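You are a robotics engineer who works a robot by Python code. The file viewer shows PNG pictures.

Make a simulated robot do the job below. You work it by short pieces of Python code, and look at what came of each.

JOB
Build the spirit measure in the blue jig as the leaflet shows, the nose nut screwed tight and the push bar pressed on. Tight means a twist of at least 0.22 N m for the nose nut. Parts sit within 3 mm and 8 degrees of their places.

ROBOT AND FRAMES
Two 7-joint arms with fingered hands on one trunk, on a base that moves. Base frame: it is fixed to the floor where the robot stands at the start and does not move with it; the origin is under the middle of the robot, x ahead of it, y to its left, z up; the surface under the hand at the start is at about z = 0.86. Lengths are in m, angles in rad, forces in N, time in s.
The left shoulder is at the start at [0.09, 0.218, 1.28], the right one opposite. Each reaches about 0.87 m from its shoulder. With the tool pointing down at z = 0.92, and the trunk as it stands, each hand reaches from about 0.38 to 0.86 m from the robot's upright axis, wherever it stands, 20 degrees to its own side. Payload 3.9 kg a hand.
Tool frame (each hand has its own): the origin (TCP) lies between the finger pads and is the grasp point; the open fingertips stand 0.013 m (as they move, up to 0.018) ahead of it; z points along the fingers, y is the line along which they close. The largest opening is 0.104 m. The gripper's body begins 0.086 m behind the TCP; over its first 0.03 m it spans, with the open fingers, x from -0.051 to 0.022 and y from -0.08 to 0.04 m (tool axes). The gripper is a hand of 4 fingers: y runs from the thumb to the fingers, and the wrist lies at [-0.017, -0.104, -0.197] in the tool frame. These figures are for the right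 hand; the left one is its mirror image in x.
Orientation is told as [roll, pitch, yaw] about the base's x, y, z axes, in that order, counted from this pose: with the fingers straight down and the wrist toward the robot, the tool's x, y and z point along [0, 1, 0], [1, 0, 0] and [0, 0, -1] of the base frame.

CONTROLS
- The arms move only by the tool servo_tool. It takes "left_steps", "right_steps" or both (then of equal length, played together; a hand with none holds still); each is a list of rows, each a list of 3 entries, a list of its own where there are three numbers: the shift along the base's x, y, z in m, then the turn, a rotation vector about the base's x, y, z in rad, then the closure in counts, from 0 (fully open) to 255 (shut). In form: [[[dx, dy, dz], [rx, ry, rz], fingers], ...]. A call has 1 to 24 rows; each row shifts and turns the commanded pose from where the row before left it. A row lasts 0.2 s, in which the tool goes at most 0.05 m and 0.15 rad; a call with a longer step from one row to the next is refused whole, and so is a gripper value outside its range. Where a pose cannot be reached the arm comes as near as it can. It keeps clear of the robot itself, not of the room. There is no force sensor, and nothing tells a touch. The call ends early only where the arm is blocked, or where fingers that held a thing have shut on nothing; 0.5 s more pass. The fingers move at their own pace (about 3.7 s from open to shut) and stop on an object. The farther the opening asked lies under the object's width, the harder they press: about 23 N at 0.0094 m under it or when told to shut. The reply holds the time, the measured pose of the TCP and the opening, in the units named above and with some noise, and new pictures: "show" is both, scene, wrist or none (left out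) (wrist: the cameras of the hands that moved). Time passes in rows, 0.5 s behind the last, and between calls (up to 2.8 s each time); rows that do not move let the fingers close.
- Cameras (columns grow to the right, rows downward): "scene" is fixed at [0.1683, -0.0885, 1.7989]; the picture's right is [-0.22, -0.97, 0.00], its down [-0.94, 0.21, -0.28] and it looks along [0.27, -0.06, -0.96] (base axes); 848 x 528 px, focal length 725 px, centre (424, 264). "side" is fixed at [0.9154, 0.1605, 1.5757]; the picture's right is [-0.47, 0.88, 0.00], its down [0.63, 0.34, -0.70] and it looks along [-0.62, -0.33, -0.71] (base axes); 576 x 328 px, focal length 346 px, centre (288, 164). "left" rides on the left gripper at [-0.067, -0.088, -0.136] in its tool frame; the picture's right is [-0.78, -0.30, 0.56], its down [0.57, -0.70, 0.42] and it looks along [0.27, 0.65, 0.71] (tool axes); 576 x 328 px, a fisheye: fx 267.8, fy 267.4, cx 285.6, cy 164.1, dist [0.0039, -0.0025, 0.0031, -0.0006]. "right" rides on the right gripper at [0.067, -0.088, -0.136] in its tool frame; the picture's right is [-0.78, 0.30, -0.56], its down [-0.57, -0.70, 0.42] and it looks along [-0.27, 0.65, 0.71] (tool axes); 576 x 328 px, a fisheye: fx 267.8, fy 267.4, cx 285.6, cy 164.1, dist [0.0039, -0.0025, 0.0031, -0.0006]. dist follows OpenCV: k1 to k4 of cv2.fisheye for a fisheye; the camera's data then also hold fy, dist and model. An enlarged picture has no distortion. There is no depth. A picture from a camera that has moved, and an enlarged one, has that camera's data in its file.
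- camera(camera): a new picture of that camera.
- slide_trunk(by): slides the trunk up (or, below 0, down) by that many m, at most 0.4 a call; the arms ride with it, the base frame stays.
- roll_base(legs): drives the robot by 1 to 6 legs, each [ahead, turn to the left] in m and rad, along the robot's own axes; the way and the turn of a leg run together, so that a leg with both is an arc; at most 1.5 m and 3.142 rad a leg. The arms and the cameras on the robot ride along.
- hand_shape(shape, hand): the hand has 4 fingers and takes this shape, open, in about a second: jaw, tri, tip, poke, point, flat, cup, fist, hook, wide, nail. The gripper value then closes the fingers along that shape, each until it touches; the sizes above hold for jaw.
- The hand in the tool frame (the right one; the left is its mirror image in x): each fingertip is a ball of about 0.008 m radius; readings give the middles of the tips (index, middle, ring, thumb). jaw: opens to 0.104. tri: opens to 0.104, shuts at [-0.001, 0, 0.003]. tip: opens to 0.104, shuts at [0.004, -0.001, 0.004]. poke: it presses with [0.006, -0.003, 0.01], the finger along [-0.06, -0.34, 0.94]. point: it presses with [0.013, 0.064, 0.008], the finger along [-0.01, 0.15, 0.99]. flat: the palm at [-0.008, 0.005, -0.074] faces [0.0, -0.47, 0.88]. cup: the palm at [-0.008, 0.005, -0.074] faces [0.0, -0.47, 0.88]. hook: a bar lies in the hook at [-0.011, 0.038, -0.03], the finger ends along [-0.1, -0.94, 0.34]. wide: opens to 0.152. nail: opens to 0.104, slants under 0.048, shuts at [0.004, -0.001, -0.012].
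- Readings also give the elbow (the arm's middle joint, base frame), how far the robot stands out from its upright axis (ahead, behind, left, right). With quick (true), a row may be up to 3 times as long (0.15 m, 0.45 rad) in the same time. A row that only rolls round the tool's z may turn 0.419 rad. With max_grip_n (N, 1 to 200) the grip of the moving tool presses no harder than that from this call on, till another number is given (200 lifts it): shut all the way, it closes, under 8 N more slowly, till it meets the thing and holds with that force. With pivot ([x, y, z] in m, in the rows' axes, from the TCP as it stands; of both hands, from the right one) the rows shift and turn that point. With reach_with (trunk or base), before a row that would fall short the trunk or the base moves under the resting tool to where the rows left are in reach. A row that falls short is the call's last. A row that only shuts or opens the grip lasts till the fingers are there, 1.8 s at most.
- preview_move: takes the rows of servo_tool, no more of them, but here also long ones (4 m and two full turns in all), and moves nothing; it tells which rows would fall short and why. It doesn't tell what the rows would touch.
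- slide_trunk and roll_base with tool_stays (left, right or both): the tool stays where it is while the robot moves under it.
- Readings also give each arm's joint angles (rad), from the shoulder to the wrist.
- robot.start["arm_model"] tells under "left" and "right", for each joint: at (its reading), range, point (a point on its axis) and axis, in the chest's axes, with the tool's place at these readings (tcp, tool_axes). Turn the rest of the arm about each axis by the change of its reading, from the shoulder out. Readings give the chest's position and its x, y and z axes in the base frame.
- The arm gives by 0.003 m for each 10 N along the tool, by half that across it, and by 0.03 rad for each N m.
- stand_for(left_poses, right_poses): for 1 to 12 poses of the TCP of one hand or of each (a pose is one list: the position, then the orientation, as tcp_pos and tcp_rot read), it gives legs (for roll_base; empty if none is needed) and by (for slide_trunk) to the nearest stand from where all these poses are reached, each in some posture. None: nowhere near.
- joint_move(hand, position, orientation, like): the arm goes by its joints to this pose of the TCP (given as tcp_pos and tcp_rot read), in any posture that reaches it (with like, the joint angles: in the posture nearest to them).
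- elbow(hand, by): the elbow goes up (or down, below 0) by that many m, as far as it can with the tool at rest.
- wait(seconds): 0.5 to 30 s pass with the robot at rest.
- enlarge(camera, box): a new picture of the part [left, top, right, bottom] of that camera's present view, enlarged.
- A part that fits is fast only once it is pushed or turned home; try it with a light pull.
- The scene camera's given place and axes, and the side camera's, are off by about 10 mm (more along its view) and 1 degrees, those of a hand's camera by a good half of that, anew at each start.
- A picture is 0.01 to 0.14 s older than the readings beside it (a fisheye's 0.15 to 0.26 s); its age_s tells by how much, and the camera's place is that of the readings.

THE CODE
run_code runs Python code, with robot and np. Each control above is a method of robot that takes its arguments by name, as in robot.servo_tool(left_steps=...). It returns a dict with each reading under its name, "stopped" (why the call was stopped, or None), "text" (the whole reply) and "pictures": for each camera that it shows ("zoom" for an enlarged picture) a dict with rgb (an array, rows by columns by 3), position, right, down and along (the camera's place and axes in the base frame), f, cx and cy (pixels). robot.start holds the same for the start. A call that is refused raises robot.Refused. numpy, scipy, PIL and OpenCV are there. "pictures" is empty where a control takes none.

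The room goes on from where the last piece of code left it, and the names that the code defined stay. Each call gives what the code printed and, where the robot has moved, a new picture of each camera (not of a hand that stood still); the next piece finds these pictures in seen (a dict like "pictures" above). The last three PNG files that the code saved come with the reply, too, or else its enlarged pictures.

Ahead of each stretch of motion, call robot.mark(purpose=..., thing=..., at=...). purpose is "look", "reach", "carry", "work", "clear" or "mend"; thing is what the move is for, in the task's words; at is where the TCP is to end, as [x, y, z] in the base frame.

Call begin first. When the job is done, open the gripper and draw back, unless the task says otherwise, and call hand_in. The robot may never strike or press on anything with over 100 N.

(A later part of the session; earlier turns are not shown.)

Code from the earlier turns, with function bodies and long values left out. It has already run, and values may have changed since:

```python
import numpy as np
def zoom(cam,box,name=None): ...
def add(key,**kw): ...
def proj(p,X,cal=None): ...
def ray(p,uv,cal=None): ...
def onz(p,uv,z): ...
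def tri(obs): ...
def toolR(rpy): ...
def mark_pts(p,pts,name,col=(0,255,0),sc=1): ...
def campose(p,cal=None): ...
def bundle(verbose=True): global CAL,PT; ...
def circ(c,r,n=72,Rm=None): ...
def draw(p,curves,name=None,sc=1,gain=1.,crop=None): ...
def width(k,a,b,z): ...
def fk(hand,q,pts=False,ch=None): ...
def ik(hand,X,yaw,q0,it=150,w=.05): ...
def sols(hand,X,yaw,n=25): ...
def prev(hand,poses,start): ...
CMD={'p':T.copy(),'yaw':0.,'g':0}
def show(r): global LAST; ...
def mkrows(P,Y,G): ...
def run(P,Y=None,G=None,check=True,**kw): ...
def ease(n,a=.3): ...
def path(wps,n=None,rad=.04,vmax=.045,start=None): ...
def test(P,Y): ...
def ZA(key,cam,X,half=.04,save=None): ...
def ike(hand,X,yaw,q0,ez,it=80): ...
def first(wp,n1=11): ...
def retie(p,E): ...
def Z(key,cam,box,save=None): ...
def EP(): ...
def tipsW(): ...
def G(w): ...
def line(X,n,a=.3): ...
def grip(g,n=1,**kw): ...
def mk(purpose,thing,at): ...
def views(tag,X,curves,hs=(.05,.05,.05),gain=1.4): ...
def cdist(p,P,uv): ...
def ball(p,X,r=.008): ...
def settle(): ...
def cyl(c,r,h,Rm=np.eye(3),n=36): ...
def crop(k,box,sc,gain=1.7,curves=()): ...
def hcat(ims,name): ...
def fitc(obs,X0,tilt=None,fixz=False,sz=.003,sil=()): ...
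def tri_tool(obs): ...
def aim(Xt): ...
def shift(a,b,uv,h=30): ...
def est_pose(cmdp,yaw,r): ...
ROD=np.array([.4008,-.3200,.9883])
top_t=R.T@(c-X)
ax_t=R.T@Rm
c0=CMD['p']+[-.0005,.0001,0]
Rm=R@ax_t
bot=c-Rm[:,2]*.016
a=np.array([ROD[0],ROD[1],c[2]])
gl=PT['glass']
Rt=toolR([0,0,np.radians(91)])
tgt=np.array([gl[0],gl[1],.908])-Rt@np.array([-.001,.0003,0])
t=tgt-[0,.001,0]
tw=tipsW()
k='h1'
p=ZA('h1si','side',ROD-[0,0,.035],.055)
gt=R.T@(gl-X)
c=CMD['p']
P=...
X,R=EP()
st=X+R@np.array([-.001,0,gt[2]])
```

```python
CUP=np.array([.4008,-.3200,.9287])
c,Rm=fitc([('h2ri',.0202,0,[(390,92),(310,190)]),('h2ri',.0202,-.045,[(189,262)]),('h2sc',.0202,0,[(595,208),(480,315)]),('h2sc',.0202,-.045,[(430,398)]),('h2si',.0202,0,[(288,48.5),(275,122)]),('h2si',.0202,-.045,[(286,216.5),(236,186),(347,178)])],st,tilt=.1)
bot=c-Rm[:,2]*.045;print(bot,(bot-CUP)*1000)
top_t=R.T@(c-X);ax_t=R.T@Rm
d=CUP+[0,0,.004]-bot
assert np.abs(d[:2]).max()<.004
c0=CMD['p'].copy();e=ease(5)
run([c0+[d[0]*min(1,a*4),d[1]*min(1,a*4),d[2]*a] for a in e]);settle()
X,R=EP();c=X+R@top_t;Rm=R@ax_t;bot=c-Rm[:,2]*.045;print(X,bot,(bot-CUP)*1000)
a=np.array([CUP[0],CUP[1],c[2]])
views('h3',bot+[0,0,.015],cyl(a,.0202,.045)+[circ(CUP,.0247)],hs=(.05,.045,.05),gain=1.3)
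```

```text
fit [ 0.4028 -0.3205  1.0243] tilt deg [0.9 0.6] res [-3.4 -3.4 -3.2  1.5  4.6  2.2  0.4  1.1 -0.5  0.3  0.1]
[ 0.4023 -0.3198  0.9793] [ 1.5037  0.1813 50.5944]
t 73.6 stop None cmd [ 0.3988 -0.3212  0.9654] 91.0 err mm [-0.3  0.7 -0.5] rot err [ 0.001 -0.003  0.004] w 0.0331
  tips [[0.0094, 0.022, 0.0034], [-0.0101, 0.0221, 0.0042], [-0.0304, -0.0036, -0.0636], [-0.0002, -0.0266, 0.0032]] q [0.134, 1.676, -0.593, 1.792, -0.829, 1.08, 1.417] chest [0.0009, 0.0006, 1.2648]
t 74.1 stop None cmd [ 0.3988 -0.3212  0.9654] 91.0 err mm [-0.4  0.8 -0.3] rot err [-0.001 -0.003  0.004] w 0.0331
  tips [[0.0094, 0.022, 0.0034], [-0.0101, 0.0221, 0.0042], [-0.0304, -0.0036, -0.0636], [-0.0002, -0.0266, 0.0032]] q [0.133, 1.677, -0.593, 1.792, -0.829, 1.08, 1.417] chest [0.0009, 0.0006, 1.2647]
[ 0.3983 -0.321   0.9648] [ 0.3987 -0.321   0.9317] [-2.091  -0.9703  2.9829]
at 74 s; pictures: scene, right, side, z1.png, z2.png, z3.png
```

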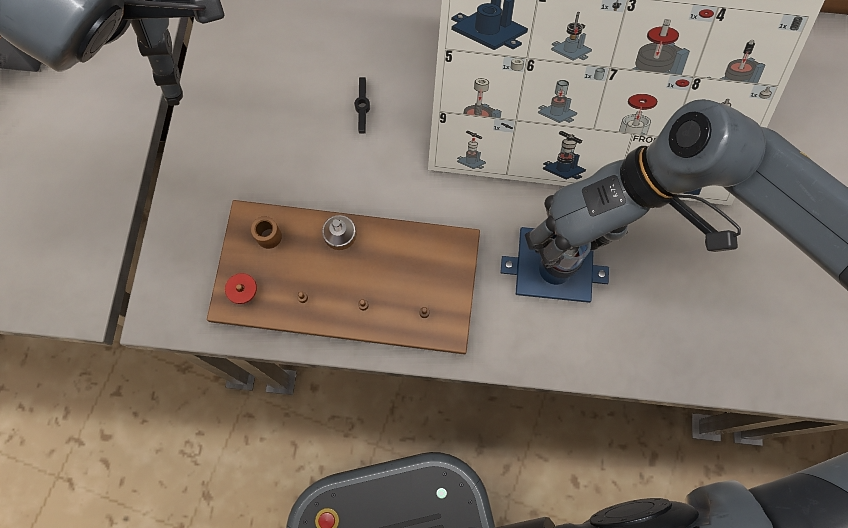

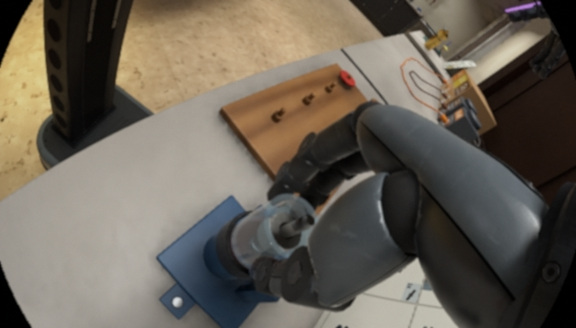

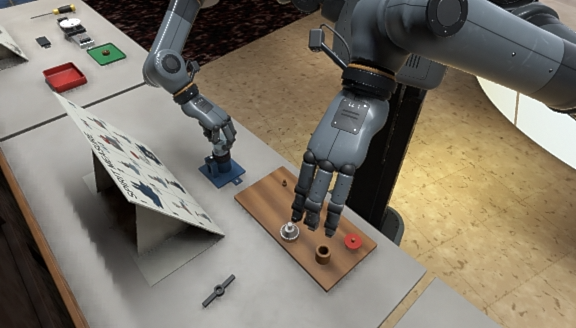

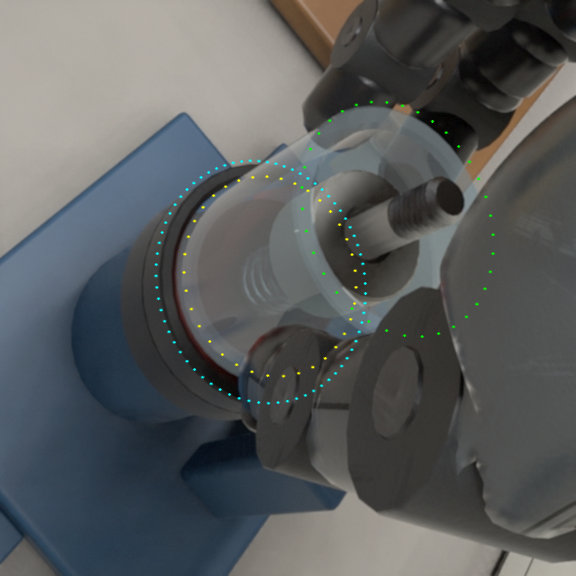

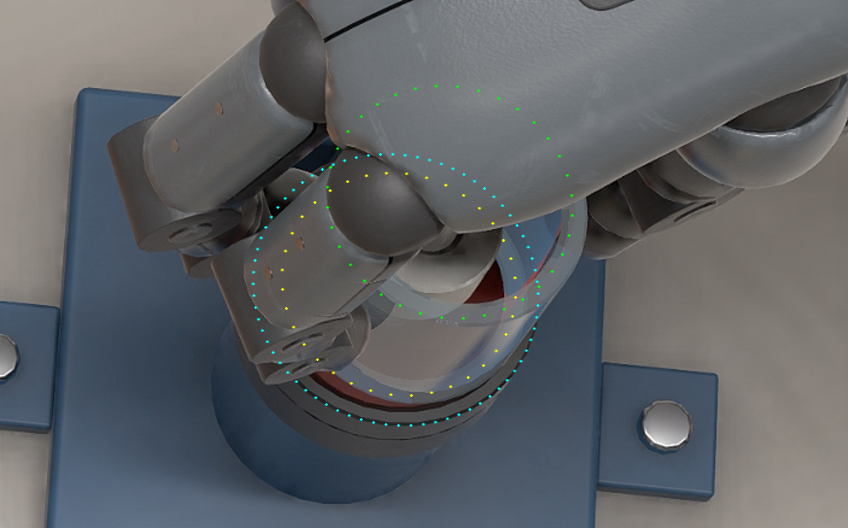

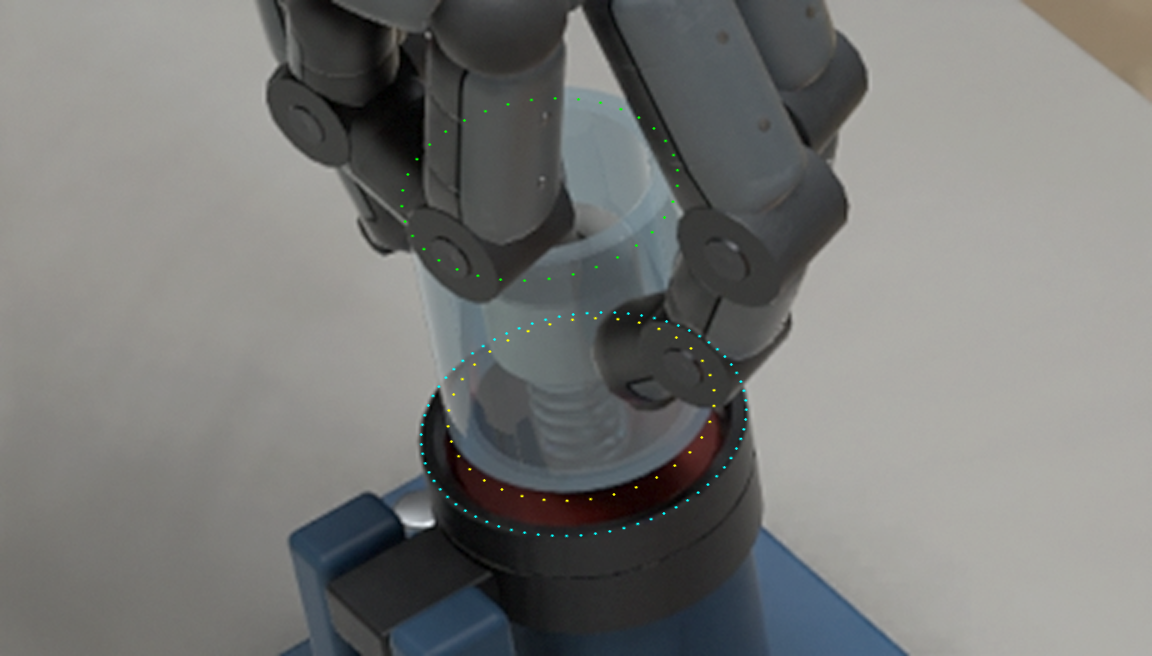

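```python
c0=CMD['p']+[.0017,.0012,0]
run([c0-[0,0,d] for d in (.001,.004,.0075,.0098)]);settle()
X,R=EP();c=X+R@top_t;Rm=R@ax_t;bot=c-Rm[:,2]*.045;print(X,bot,(bot-CUP)*1000)
a=np.array([CUP[0],CUP[1],.968])
views('h4',bot+[0,0,.02],cyl(a,.0202,.045)+[circ(CUP,.0247)],hs=(.05,.045,.05),gain=1.3)
```

```text
t 75.2 stop None cmd [ 0.4005 -0.32    0.9556] 91.0 err mm [0.7 1.  2.1] rot err [-0.001 -0.003  0.004] w 0.0332
  tips [[0.0094, 0.022, 0.0034], [-0.0105, 0.023, 0.0028], [-0.0304, -0.0036, -0.0636], [-0.0002, -0.0266, 0.0032]] q [0.152, 1.642, -0.611, 1.773, -0.859, 1.082, 1.424] chest [-0.0, 0.0003, 1.2648]
t 75.7 stop None cmd [ 0.4005 -0.32    0.9556] 91.0 err mm [0.7 1.  2.1] rot err [-0.001 -0.001  0.004] w 0.0335
  tips [[0.0094, 0.022, 0.0034], [-0.0105, 0.023, 0.0028], [-0.0304, -0.0036, -0.0636], [-0.0002, -0.0266, 0.0032]] q [0.152, 1.642, -0.611, 1.775, -0.859, 1.082, 1.424] chest [0.0001, 0.0002, 1.2647]
[ 0.4008 -0.319   0.9566] [ 0.4013 -0.319   0.9235] [ 0.4573  0.9627 -5.2359]
at 76 s; pictures: scene, right, side, z1.png, z2.png, z3.png
```

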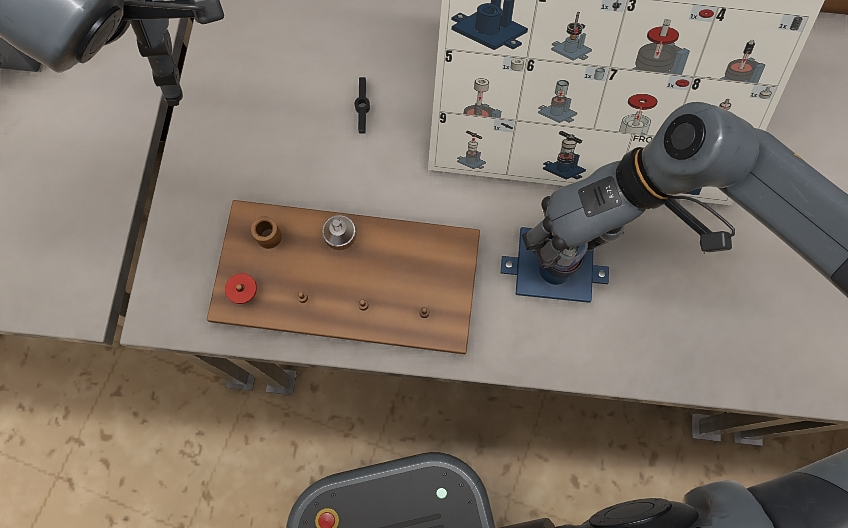

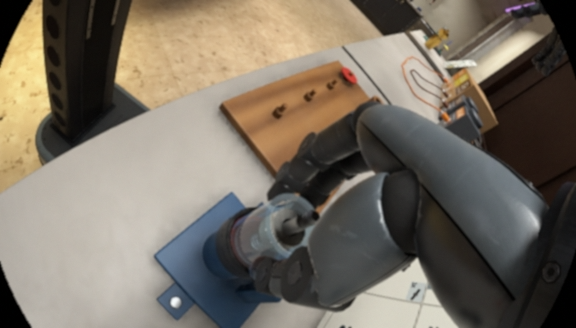

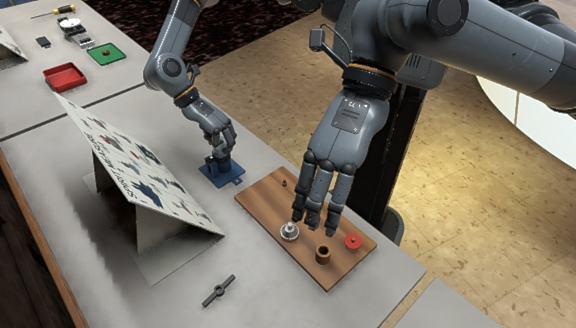

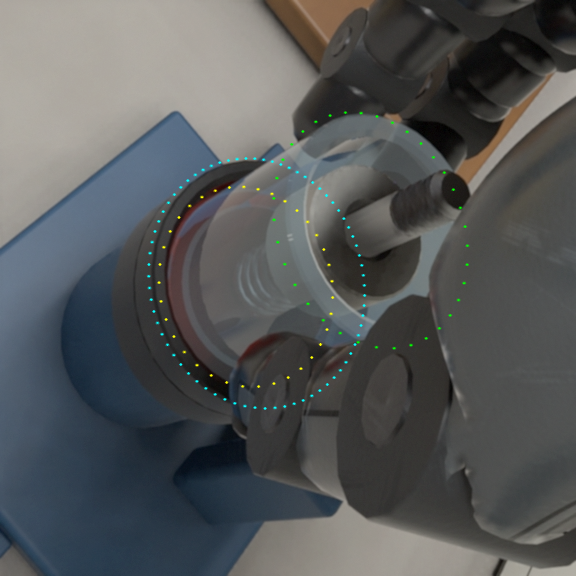

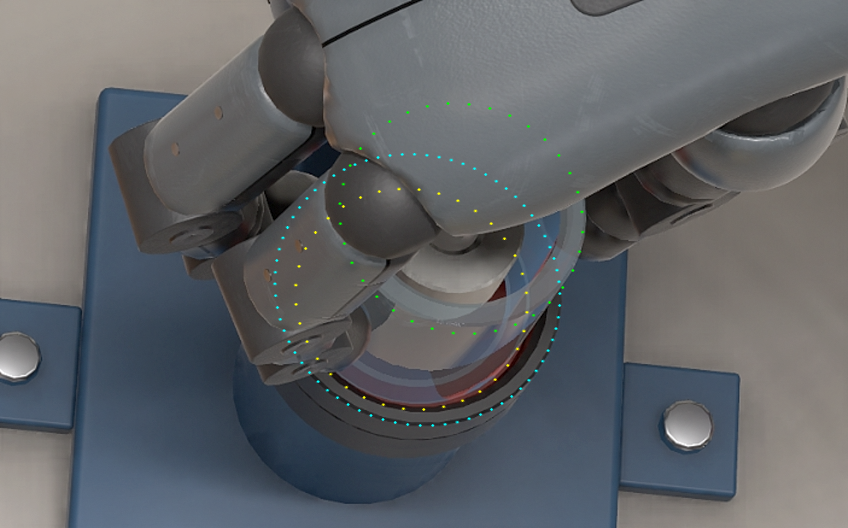

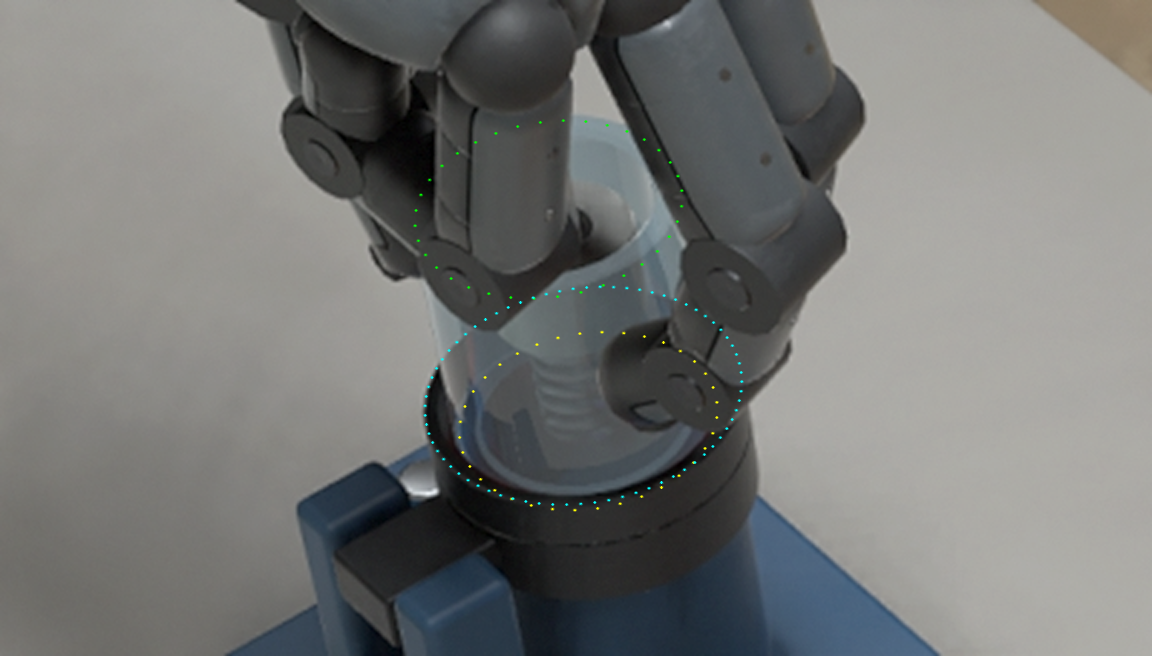

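```python
c=CMD['p']+[-.0007,-.0005,-.0013]
run([c],check=False)
mk('clear','glass',[ROD[0],ROD[1],1.015])
grip(G(.054))
s=PT['seal1'];tgt=np.array([s[0],s[1],.8878])-Rt@np.array([-.0008,.0002,0])
mk('reach','second red seal',tgt)
c=CMD['p'];t=tgt-[0.0003,.0007,0]
run(path([[c[0],c[1],1.024],[.418,-.2,1.005],[t[0],t[1],.955],t],n=17,rad=.03));settle()
print(EP()[0],tgt);tw=tipsW();print(tw)
ims=[]
for cam,h in (('right',.045),('side',.045)):
    k='i1'+cam[:2];ZA(k,cam,s,h);ims.append(draw(k,[ball(k,t) for t in tw]+cyl(s,.0203,.003),sc=1.75 if cam=='side' else 1,gain=1.6))
hcat(ims,'z1.png')
cv=[circ(CUP,.0247),circ(ROD,.003,12)]+cyl([CUP[0],CUP[1],.9692],.0202,.045)
p=ZA('i1sc','scene',ROD-[0,0,.035],.045);draw(p,cv,'z2.png',gain=1.3)
p=ZA('i1sj','side',ROD-[0,0,.035],.055);draw(p,cv,'z3.png',sc=2,gain=1.3);
```

```text
t 76.1 stop None cmd [ 0.3998 -0.3205  0.9543] 91.0 err mm [1.1 1.3 3.1] rot err [-0.003 -0.003  0.004] w 0.0335
  tips [[0.0094, 0.022, 0.0034], [-0.0105, 0.023, 0.0028], [-0.0304, -0.0036, -0.0636], [0.001, -0.026, 0.0035]] q [0.148, 1.644, -0.609, 1.775, -0.855, 1.079, 1.421] chest [0.0002, 0.0004, 1.2647]
t 77.5 stop None cmd [ 0.3998 -0.3205  0.9543] 91.0 err mm [ 0.6 -0.8  0.1] rot err [ 0.001 -0.003  0.004] w 0.0532
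  tips [[0.01, 0.0338, 0.004], [-0.0105, 0.0345, 0.0043], [-0.03, -0.0065, -0.0546], [0.0001, -0.0361, 0.0033]] q [0.148, 1.639, -0.613, 1.772, -0.86, 1.079, 1.419] chest [-0.0008, 0.0004, 1.2648]
t 81.4 stop None cmd [0.4614 0.0904 0.8878] 91.0 err mm [-0.3 -0.5  0.3] rot err [ 0.001 -0.001  0.004] w 0.0536
  tips [[0.01, 0.0338, 0.004], [-0.0105, 0.0345, 0.0043], [-0.0301, -0.0075, -0.0538], [0.0001, -0.0361, 0.0033]] q [0.899, 0.55, -1.133, 1.428, -1.641, 0.918, 2.358] chest [-0.0007, 0.0005, 1.2649]
t 81.9 stop None cmd [0.4614 0.0904 0.8878] 91.0 err mm [-0.4 -0.8  0. ] rot err [-0.001 -0.003  0.004] w 0.0536
  tips [[0.01, 0.0338, 0.004], [-0.0105, 0.0345, 0.0043], [-0.0301, -0.0075, -0.0538], [0.0001, -0.0361, 0.0033]] q [0.897, 0.552, -1.133, 1.429, -1.641, 0.916, 2.356] chest [-0.0007, 0.0007, 1.2648]
[0.4607 0.0893 0.8873] [0.4617 0.0911 0.8878]
[array([0.45  , 0.1229, 0.8833]), array([0.4704, 0.124 , 0.8831]), array([0.4909, 0.0823, 0.9411]), array([0.4614, 0.0532, 0.8839])]
at 82 s; pictures: scene, right, side, z1.png, z2.png, z3.png
```

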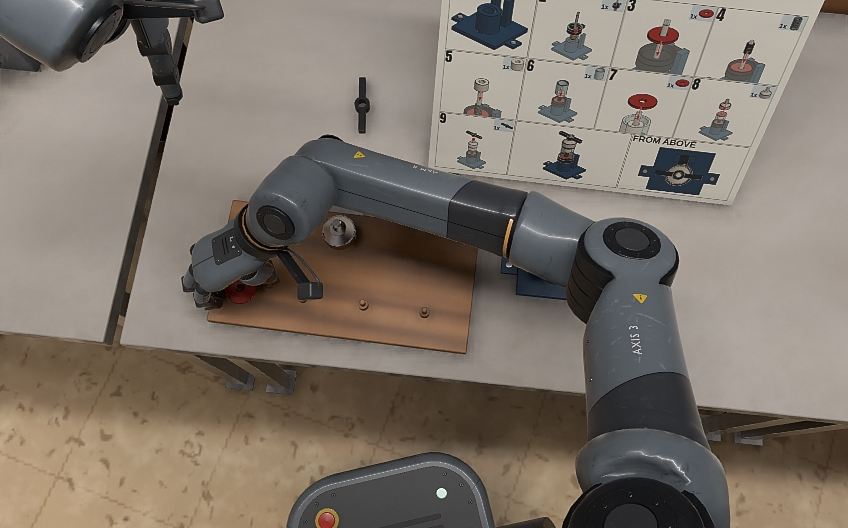

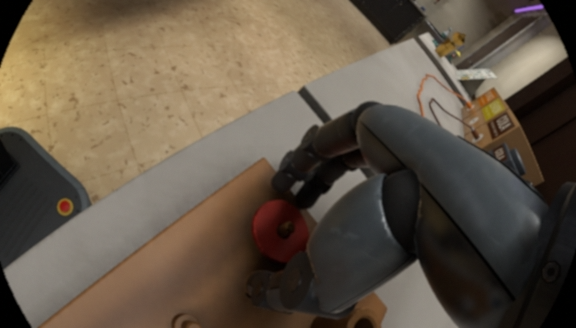

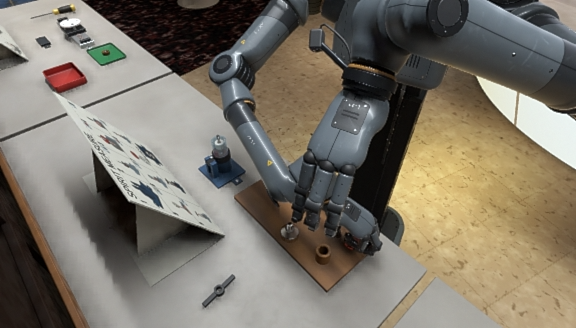

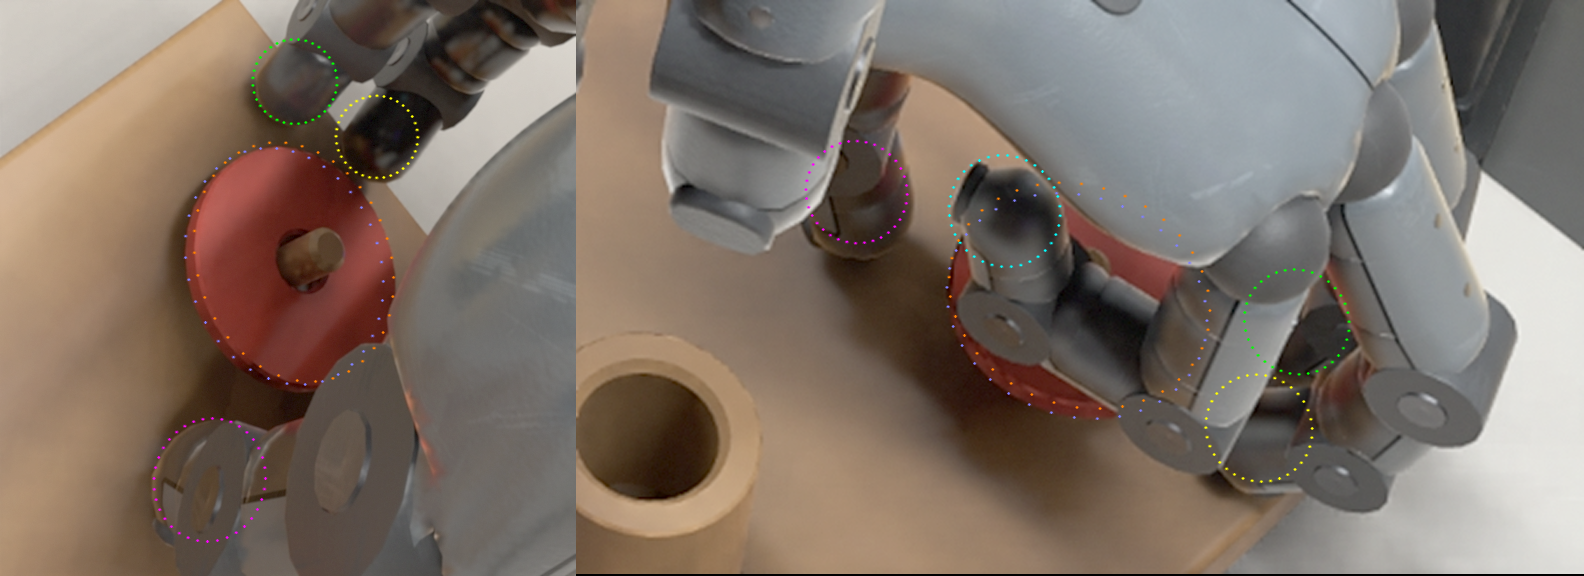

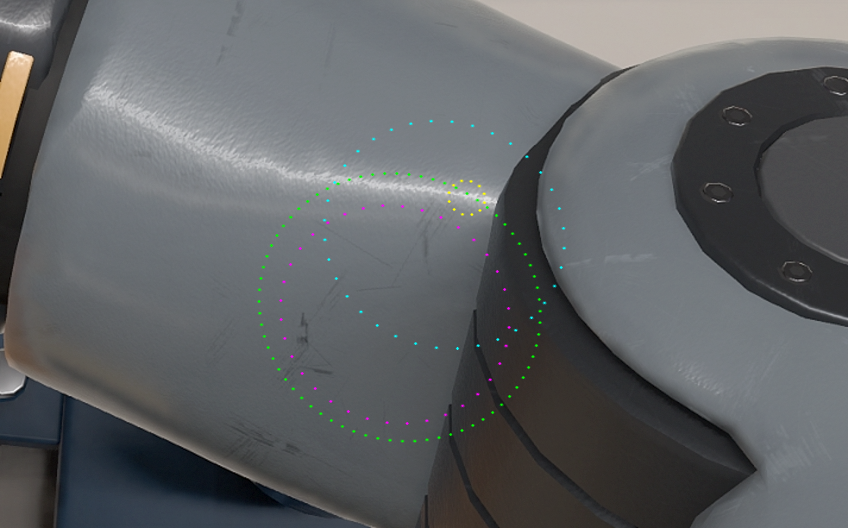

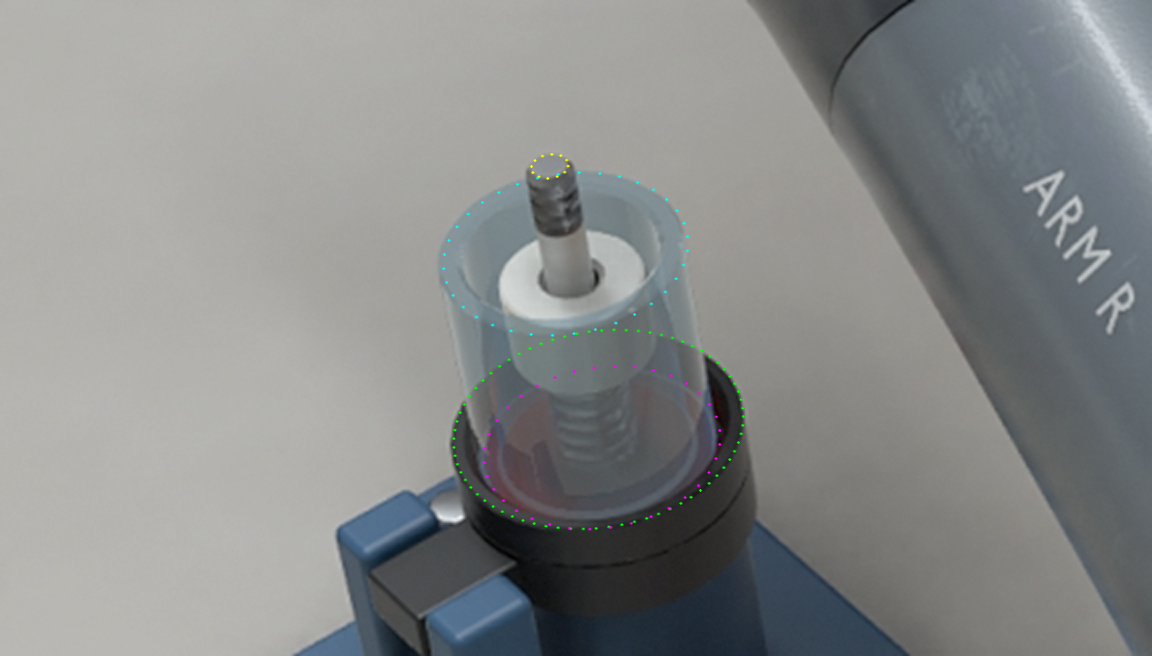

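```python
c=CMD['p']+[.0003,.001,.001]
run([c,c],G=[G(.05),255],check=False,max_grip_n=8);settle()
print(EP()[0])
views('i2',s,cyl(s,.0203,.003)+[PT['peg1']],hs=(.04,.04,.045),gain=1.5)
```

```text
t 83.7 stop None cmd [0.4617 0.0914 0.8888] 91.0 err mm [ 0.9 -0.2  0.5] rot err [-0.001 -0.001  0.004] w 0.033
  tips [[0.0089, 0.0231, 0.0036], [-0.0117, 0.0227, 0.0041], [-0.0303, -0.0076, -0.0588], [0.0002, -0.0276, 0.0034]] q [0.901, 0.546, -1.133, 1.424, -1.641, 0.918, 2.358] chest [-0.0008, 0.0007, 1.2648]
t 84.2 stop None cmd [0.4617 0.0914 0.8888] 91.0 err mm [ 0.9 -0.2  0.5] rot err [-0.001 -0.001  0.004] w 0.0322
  tips [[0.0089, 0.0231, 0.0036], [-0.0117, 0.0227, 0.0041], [-0.0296, -0.0056, -0.0623], [-0.0005, -0.027, 0.0037]] q [0.901, 0.546, -1.133, 1.424, -1.641, 0.918, 2.358] chest [-0.0007, 0.0007, 1.2648]
[0.4614 0.0913 0.8884]
at 84 s; pictures: scene, right, side, z1.png, z2.png, z3.png
```

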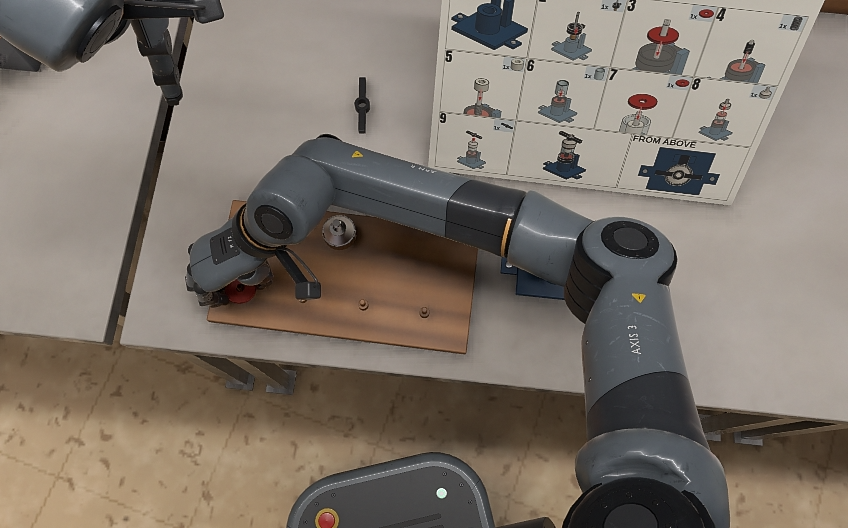

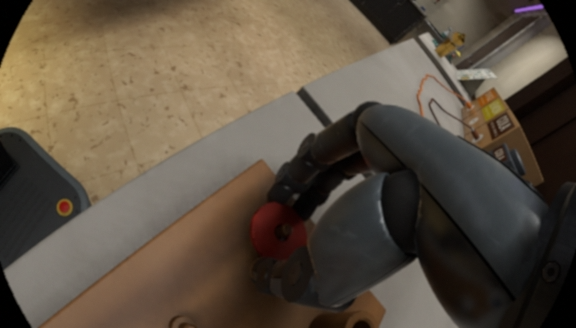

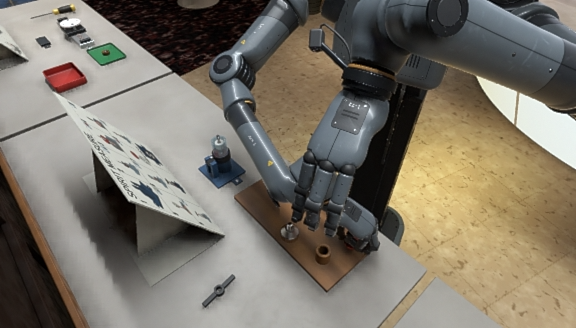

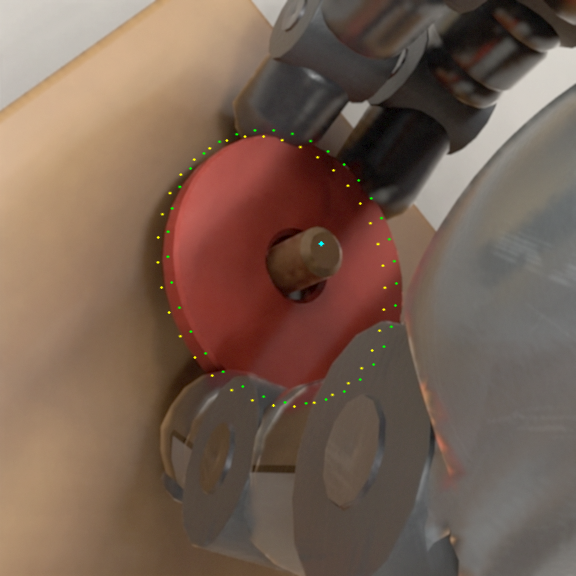

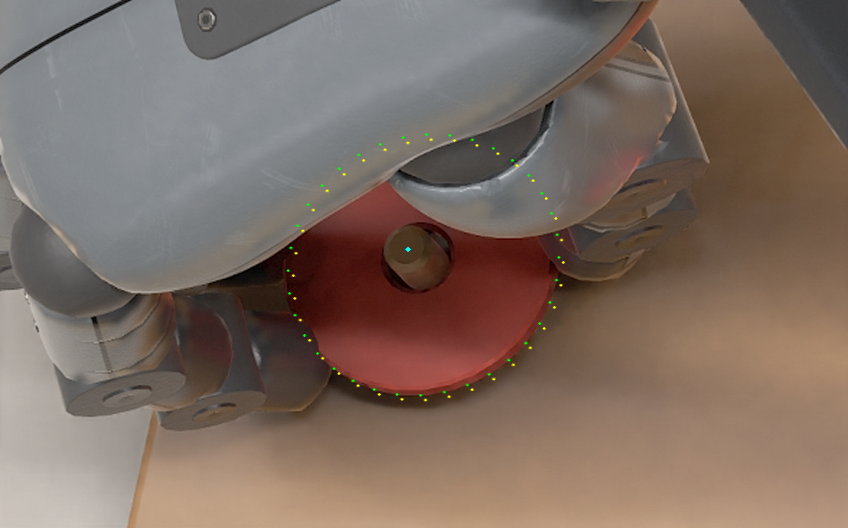

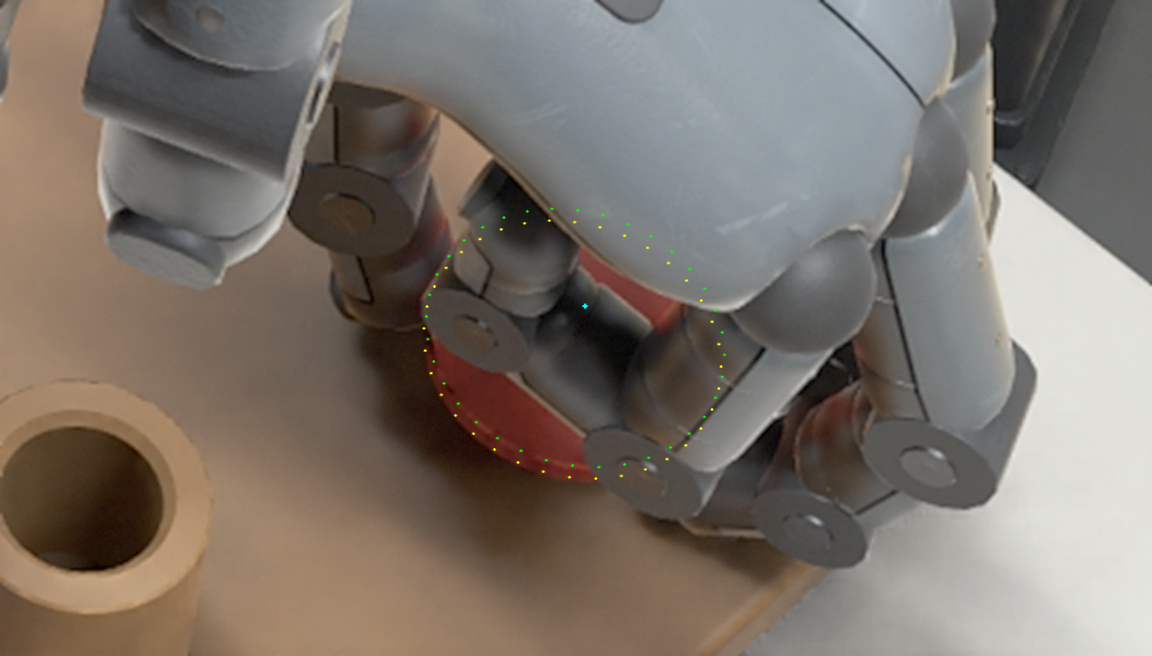

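```python
mk('carry','second red seal',[ROD[0],ROD[1],.979])
c=CMD['p'];e=np.array([ROD[0]-.0005,ROD[1]-.0008,1.001])
P=np.vstack([[c+[0,0,.004],c+[0,0,.013]],path([[c[0],c[1],.95],[.412,-.24,1.022],[e[0],e[1],1.02],e],n=15,rad=.04,start=c+[0,0,.02])])
run(P);settle()
X,R=EP();sc=X+R@np.array([-.0008,.0002,.004]);print(X,sc)
views('i3',sc-[0,0,.005],[circ(sc+[0,0,.0015],.02),circ(sc,.005,24),circ(ROD,.003,12)],hs=(.035,.04,.05),gain=1.6)
```

```text
t 88.0 stop None cmd [ 0.4003 -0.3208  1.001 ] 91.0 err mm [-2.  -2.   0.7] rot err [ 0.001 -0.003  0.004] w 0.0329
  tips [[0.009, 0.0229, 0.0041], [-0.0117, 0.0227, 0.0041], [-0.03, -0.0033, -0.0647], [-0.0005, -0.027, 0.0037]] q [0.106, 1.773, -0.527, 1.831, -0.744, 1.105, 1.419] chest [0.001, -0.001, 1.2628]
t 88.5 stop None cmd [ 0.4003 -0.3208  1.001 ] 91.0 err mm [-2.2 -1.9  0.8] rot err [-0.001 -0.003  0.004] w 0.0329
  tips [[0.009, 0.0229, 0.0041], [-0.0117, 0.0227, 0.0041], [-0.03, -0.0033, -0.0647], [-0.0005, -0.027, 0.0037]] q [0.106, 1.773, -0.527, 1.833, -0.744, 1.105, 1.419] chest [0.001, -0.001, 1.2628]
[ 0.3979 -0.3219  1.0017] [ 0.3987 -0.3217  0.9977]
at 89 s; pictures: scene, right, side, z1.png, z2.png, z3.png
```

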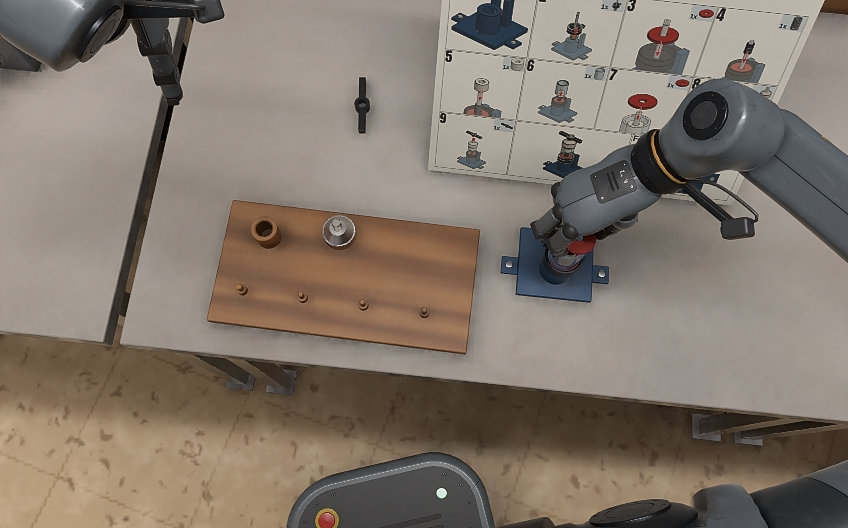

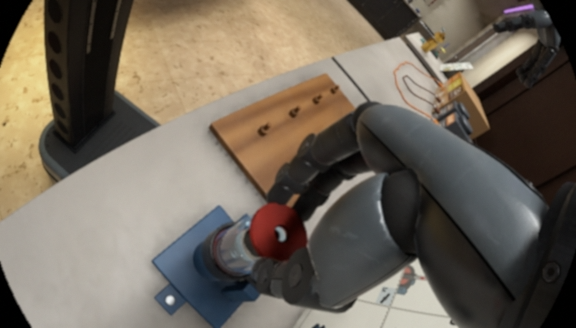

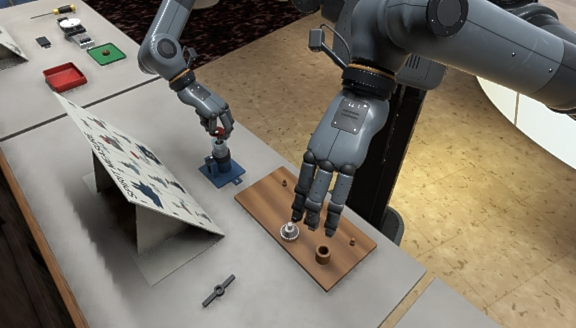

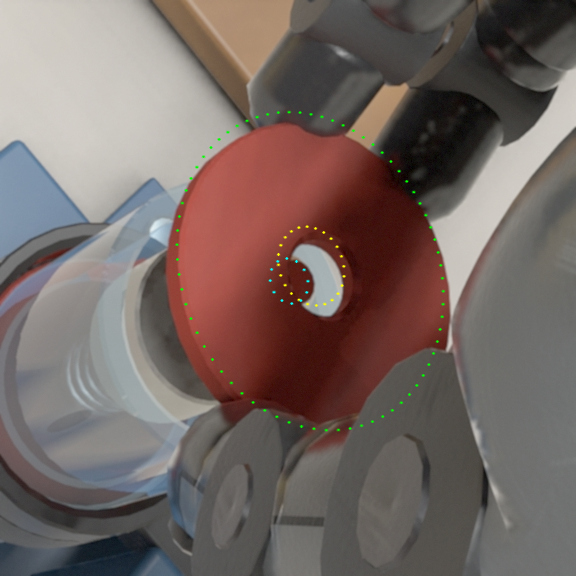

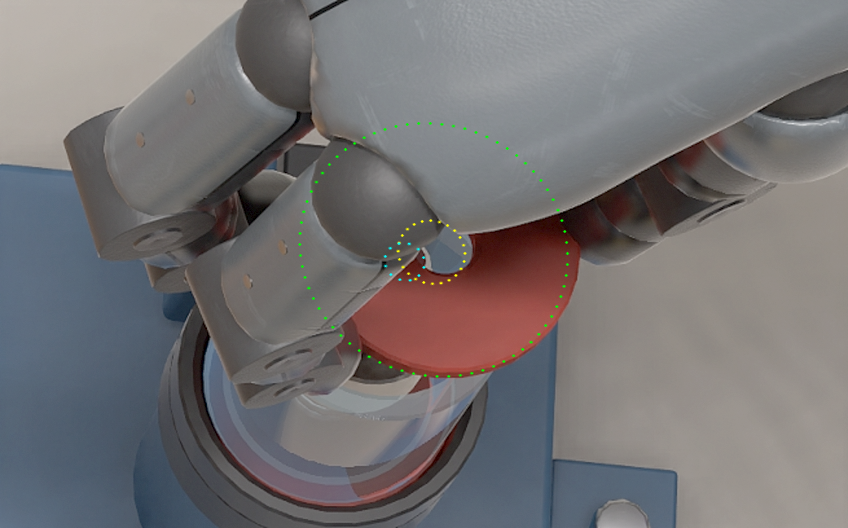

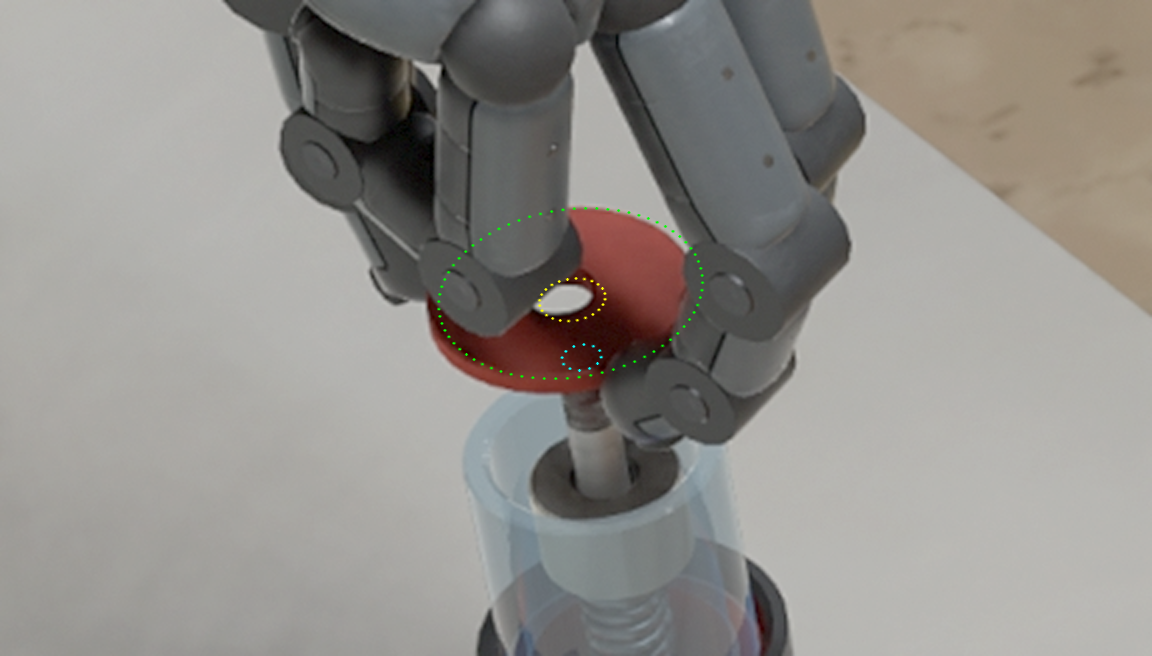

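```python
h,e=tri([('i3sc',(444,248)),('i3si',(282,149.5)),('i3ri',(317,280))]);print('hole',h,e)
h2,e=tri([('i3sc',(444,248)),('i3si',(282,149.5))]);print(h2,e);h=(h+h2)/2
ROD=np.array([.4011,-.3199,.9883])
hole_t=R.T@(h-X)
d=ROD+[0,0,.0042]-h
run(line(CMD['p']+d,2));settle()
X,R=EP();sc=X+R@hole_t;print(X,sc,(sc-ROD)*1000)
a=np.array([ROD[0],ROD[1],sc[2]])
views('i4',a,[circ(a+[0,0,.0015],.02),circ(a,.005,24),circ(ROD,.003,12)],hs=(.035,.04,.05),gain=1.6)
```

```text
hole [ 0.3993 -0.3232  0.998 ] [np.float64(0.57), np.float64(0.45), np.float64(0.59)]
[ 0.3989 -0.3235  0.9974] [np.float64(0.28), np.float64(0.28)]
t 89.2 stop None cmd [ 0.4023 -0.3173  0.9958] 91.0 err mm [-0.6 -1.9 -0.2] rot err [ 0.001 -0.001  0.004] w 0.0311
  tips [[0.009, 0.0229, 0.0041], [-0.0117, 0.0227, 0.0041], [-0.03, -0.0033, -0.0647], [0.0004, -0.0273, 0.0032]] q [0.134, 1.733, -0.543, 1.822, -0.784, 1.11, 1.445] chest [0.0011, -0.0011, 1.2628]
t 89.7 stop None cmd [ 0.4023 -0.3173  0.9958] 91.0 err mm [-0.6 -1.9 -0. ] rot err [-0.001 -0.003  0.004] w 0.0311
  tips [[0.009, 0.0229, 0.0041], [-0.0117, 0.0227, 0.0041], [-0.03, -0.0033, -0.0647], [0.0004, -0.0273, 0.0032]] q [0.133, 1.735, -0.541, 1.822, -0.784, 1.108, 1.445] chest [0.001, -0.001, 1.2628]
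[ 0.4016 -0.3185  0.9961] [ 0.4028 -0.32    0.992 ] [ 1.7336 -0.0601  3.7401]
at 90 s; pictures: scene, right, side, z1.png, z2.png, z3.png
```

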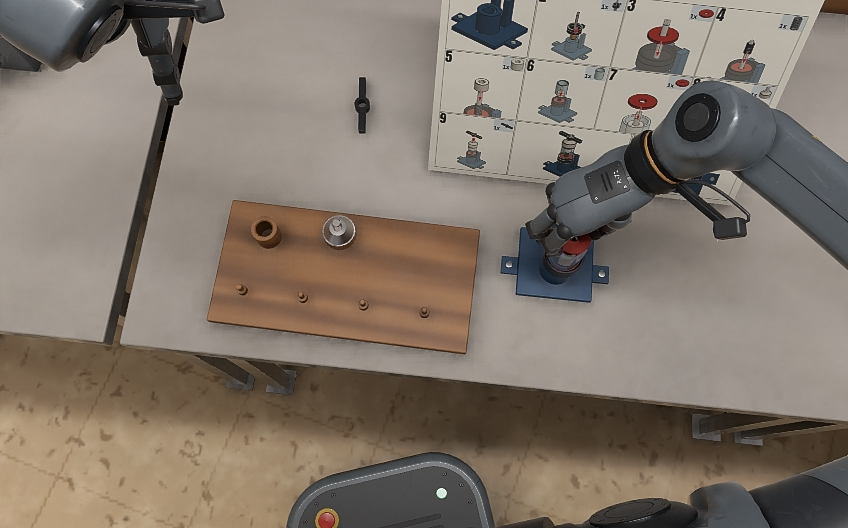

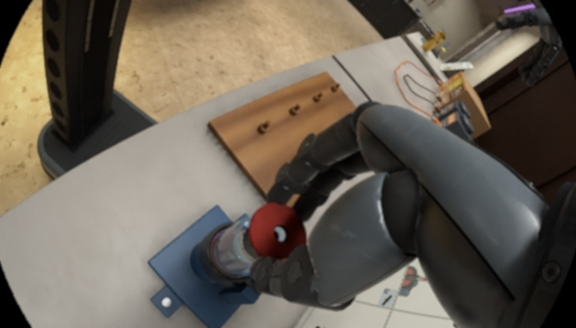

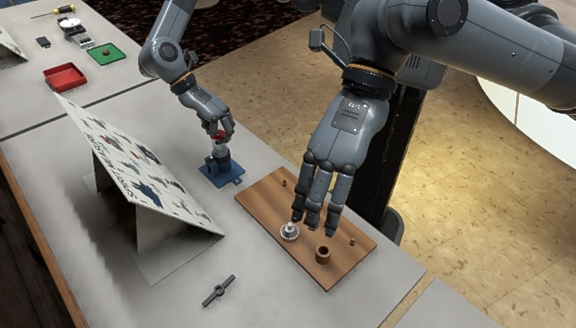

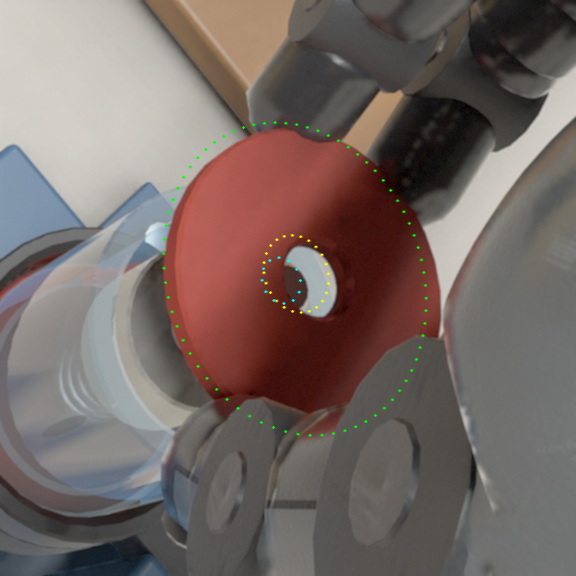

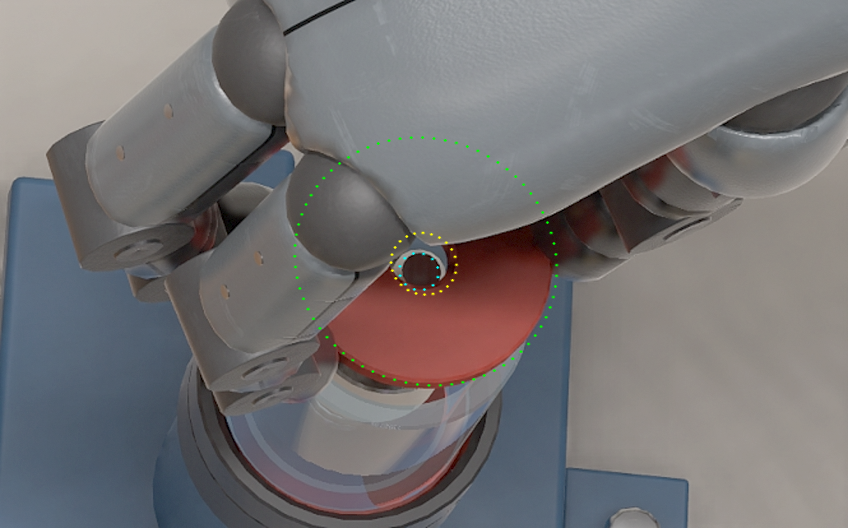

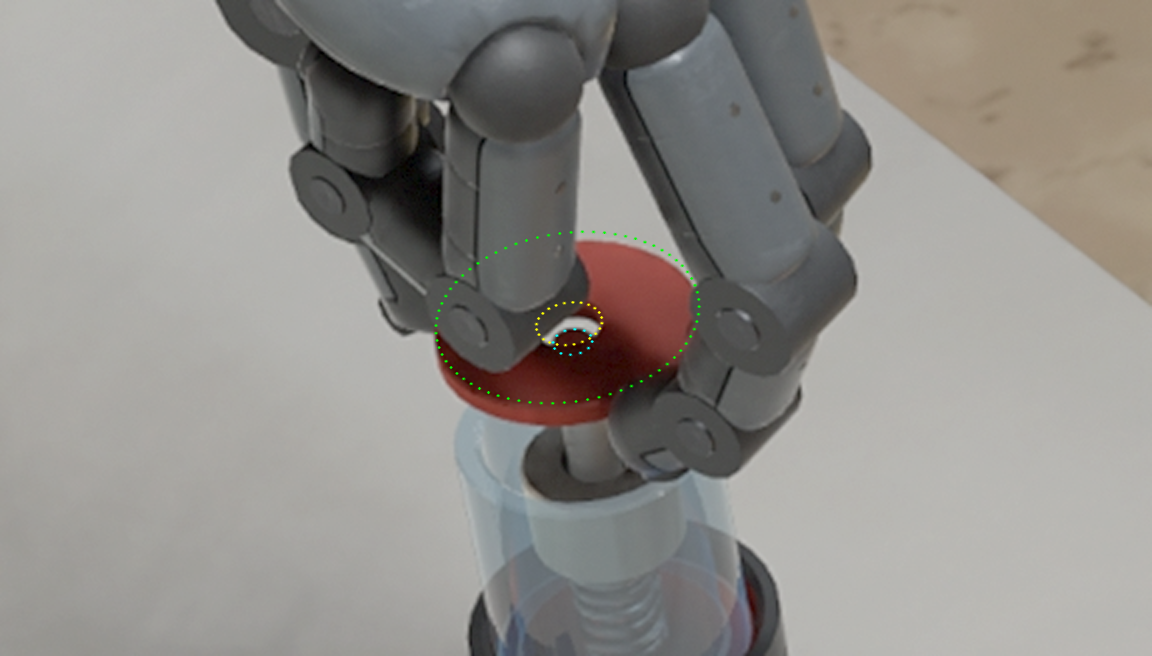

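```python
c0=CMD['p']+[-.0009,-.0004,0]
run([c0-[0,0,d] for d in (.0008,.004,.008,.012,.015)])
X,R=EP();sc=X+R@hole_t;print(X,sc,(sc-ROD)*1000)
a=np.array([ROD[0],ROD[1],sc[2]])
views('i5',a,[circ(a+[0,0,.0015],.02),circ(ROD,.003,12)],hs=(.04,.04,.05),gain=1.6)
NUT=np.array([.5109,-.0483,.8873])
p=ZA('j0','scene',NUT,.045);draw(p,cyl(NUT,.0217,.016)+[circ(NUT+[0,0,.031],.005,12),circ(NUT+[0,0,.013],.011,24)],'z2.png',gain=1.3);
```

```text
t 91.1 stop None cmd [ 0.4014 -0.3177  0.9808] 91.0 err mm [-0.1 -0.8  1.1] rot err [-0.001 -0.001  0.004] w 0.0311
  tips [[0.009, 0.0229, 0.0041], [-0.0117, 0.0227, 0.0041], [-0.03, -0.0033, -0.0647], [0.0004, -0.0273, 0.0032]] q [0.136, 1.7, -0.564, 1.805, -0.813, 1.1, 1.438] chest [0.0009, -0.001, 1.2628]
[ 0.4009 -0.319   0.9813] [ 0.4021 -0.3205  0.9773] [  0.9796  -0.565  -11.021 ]
at 91 s; pictures: scene, right, side, z1.png, z3.png, z2.png
```

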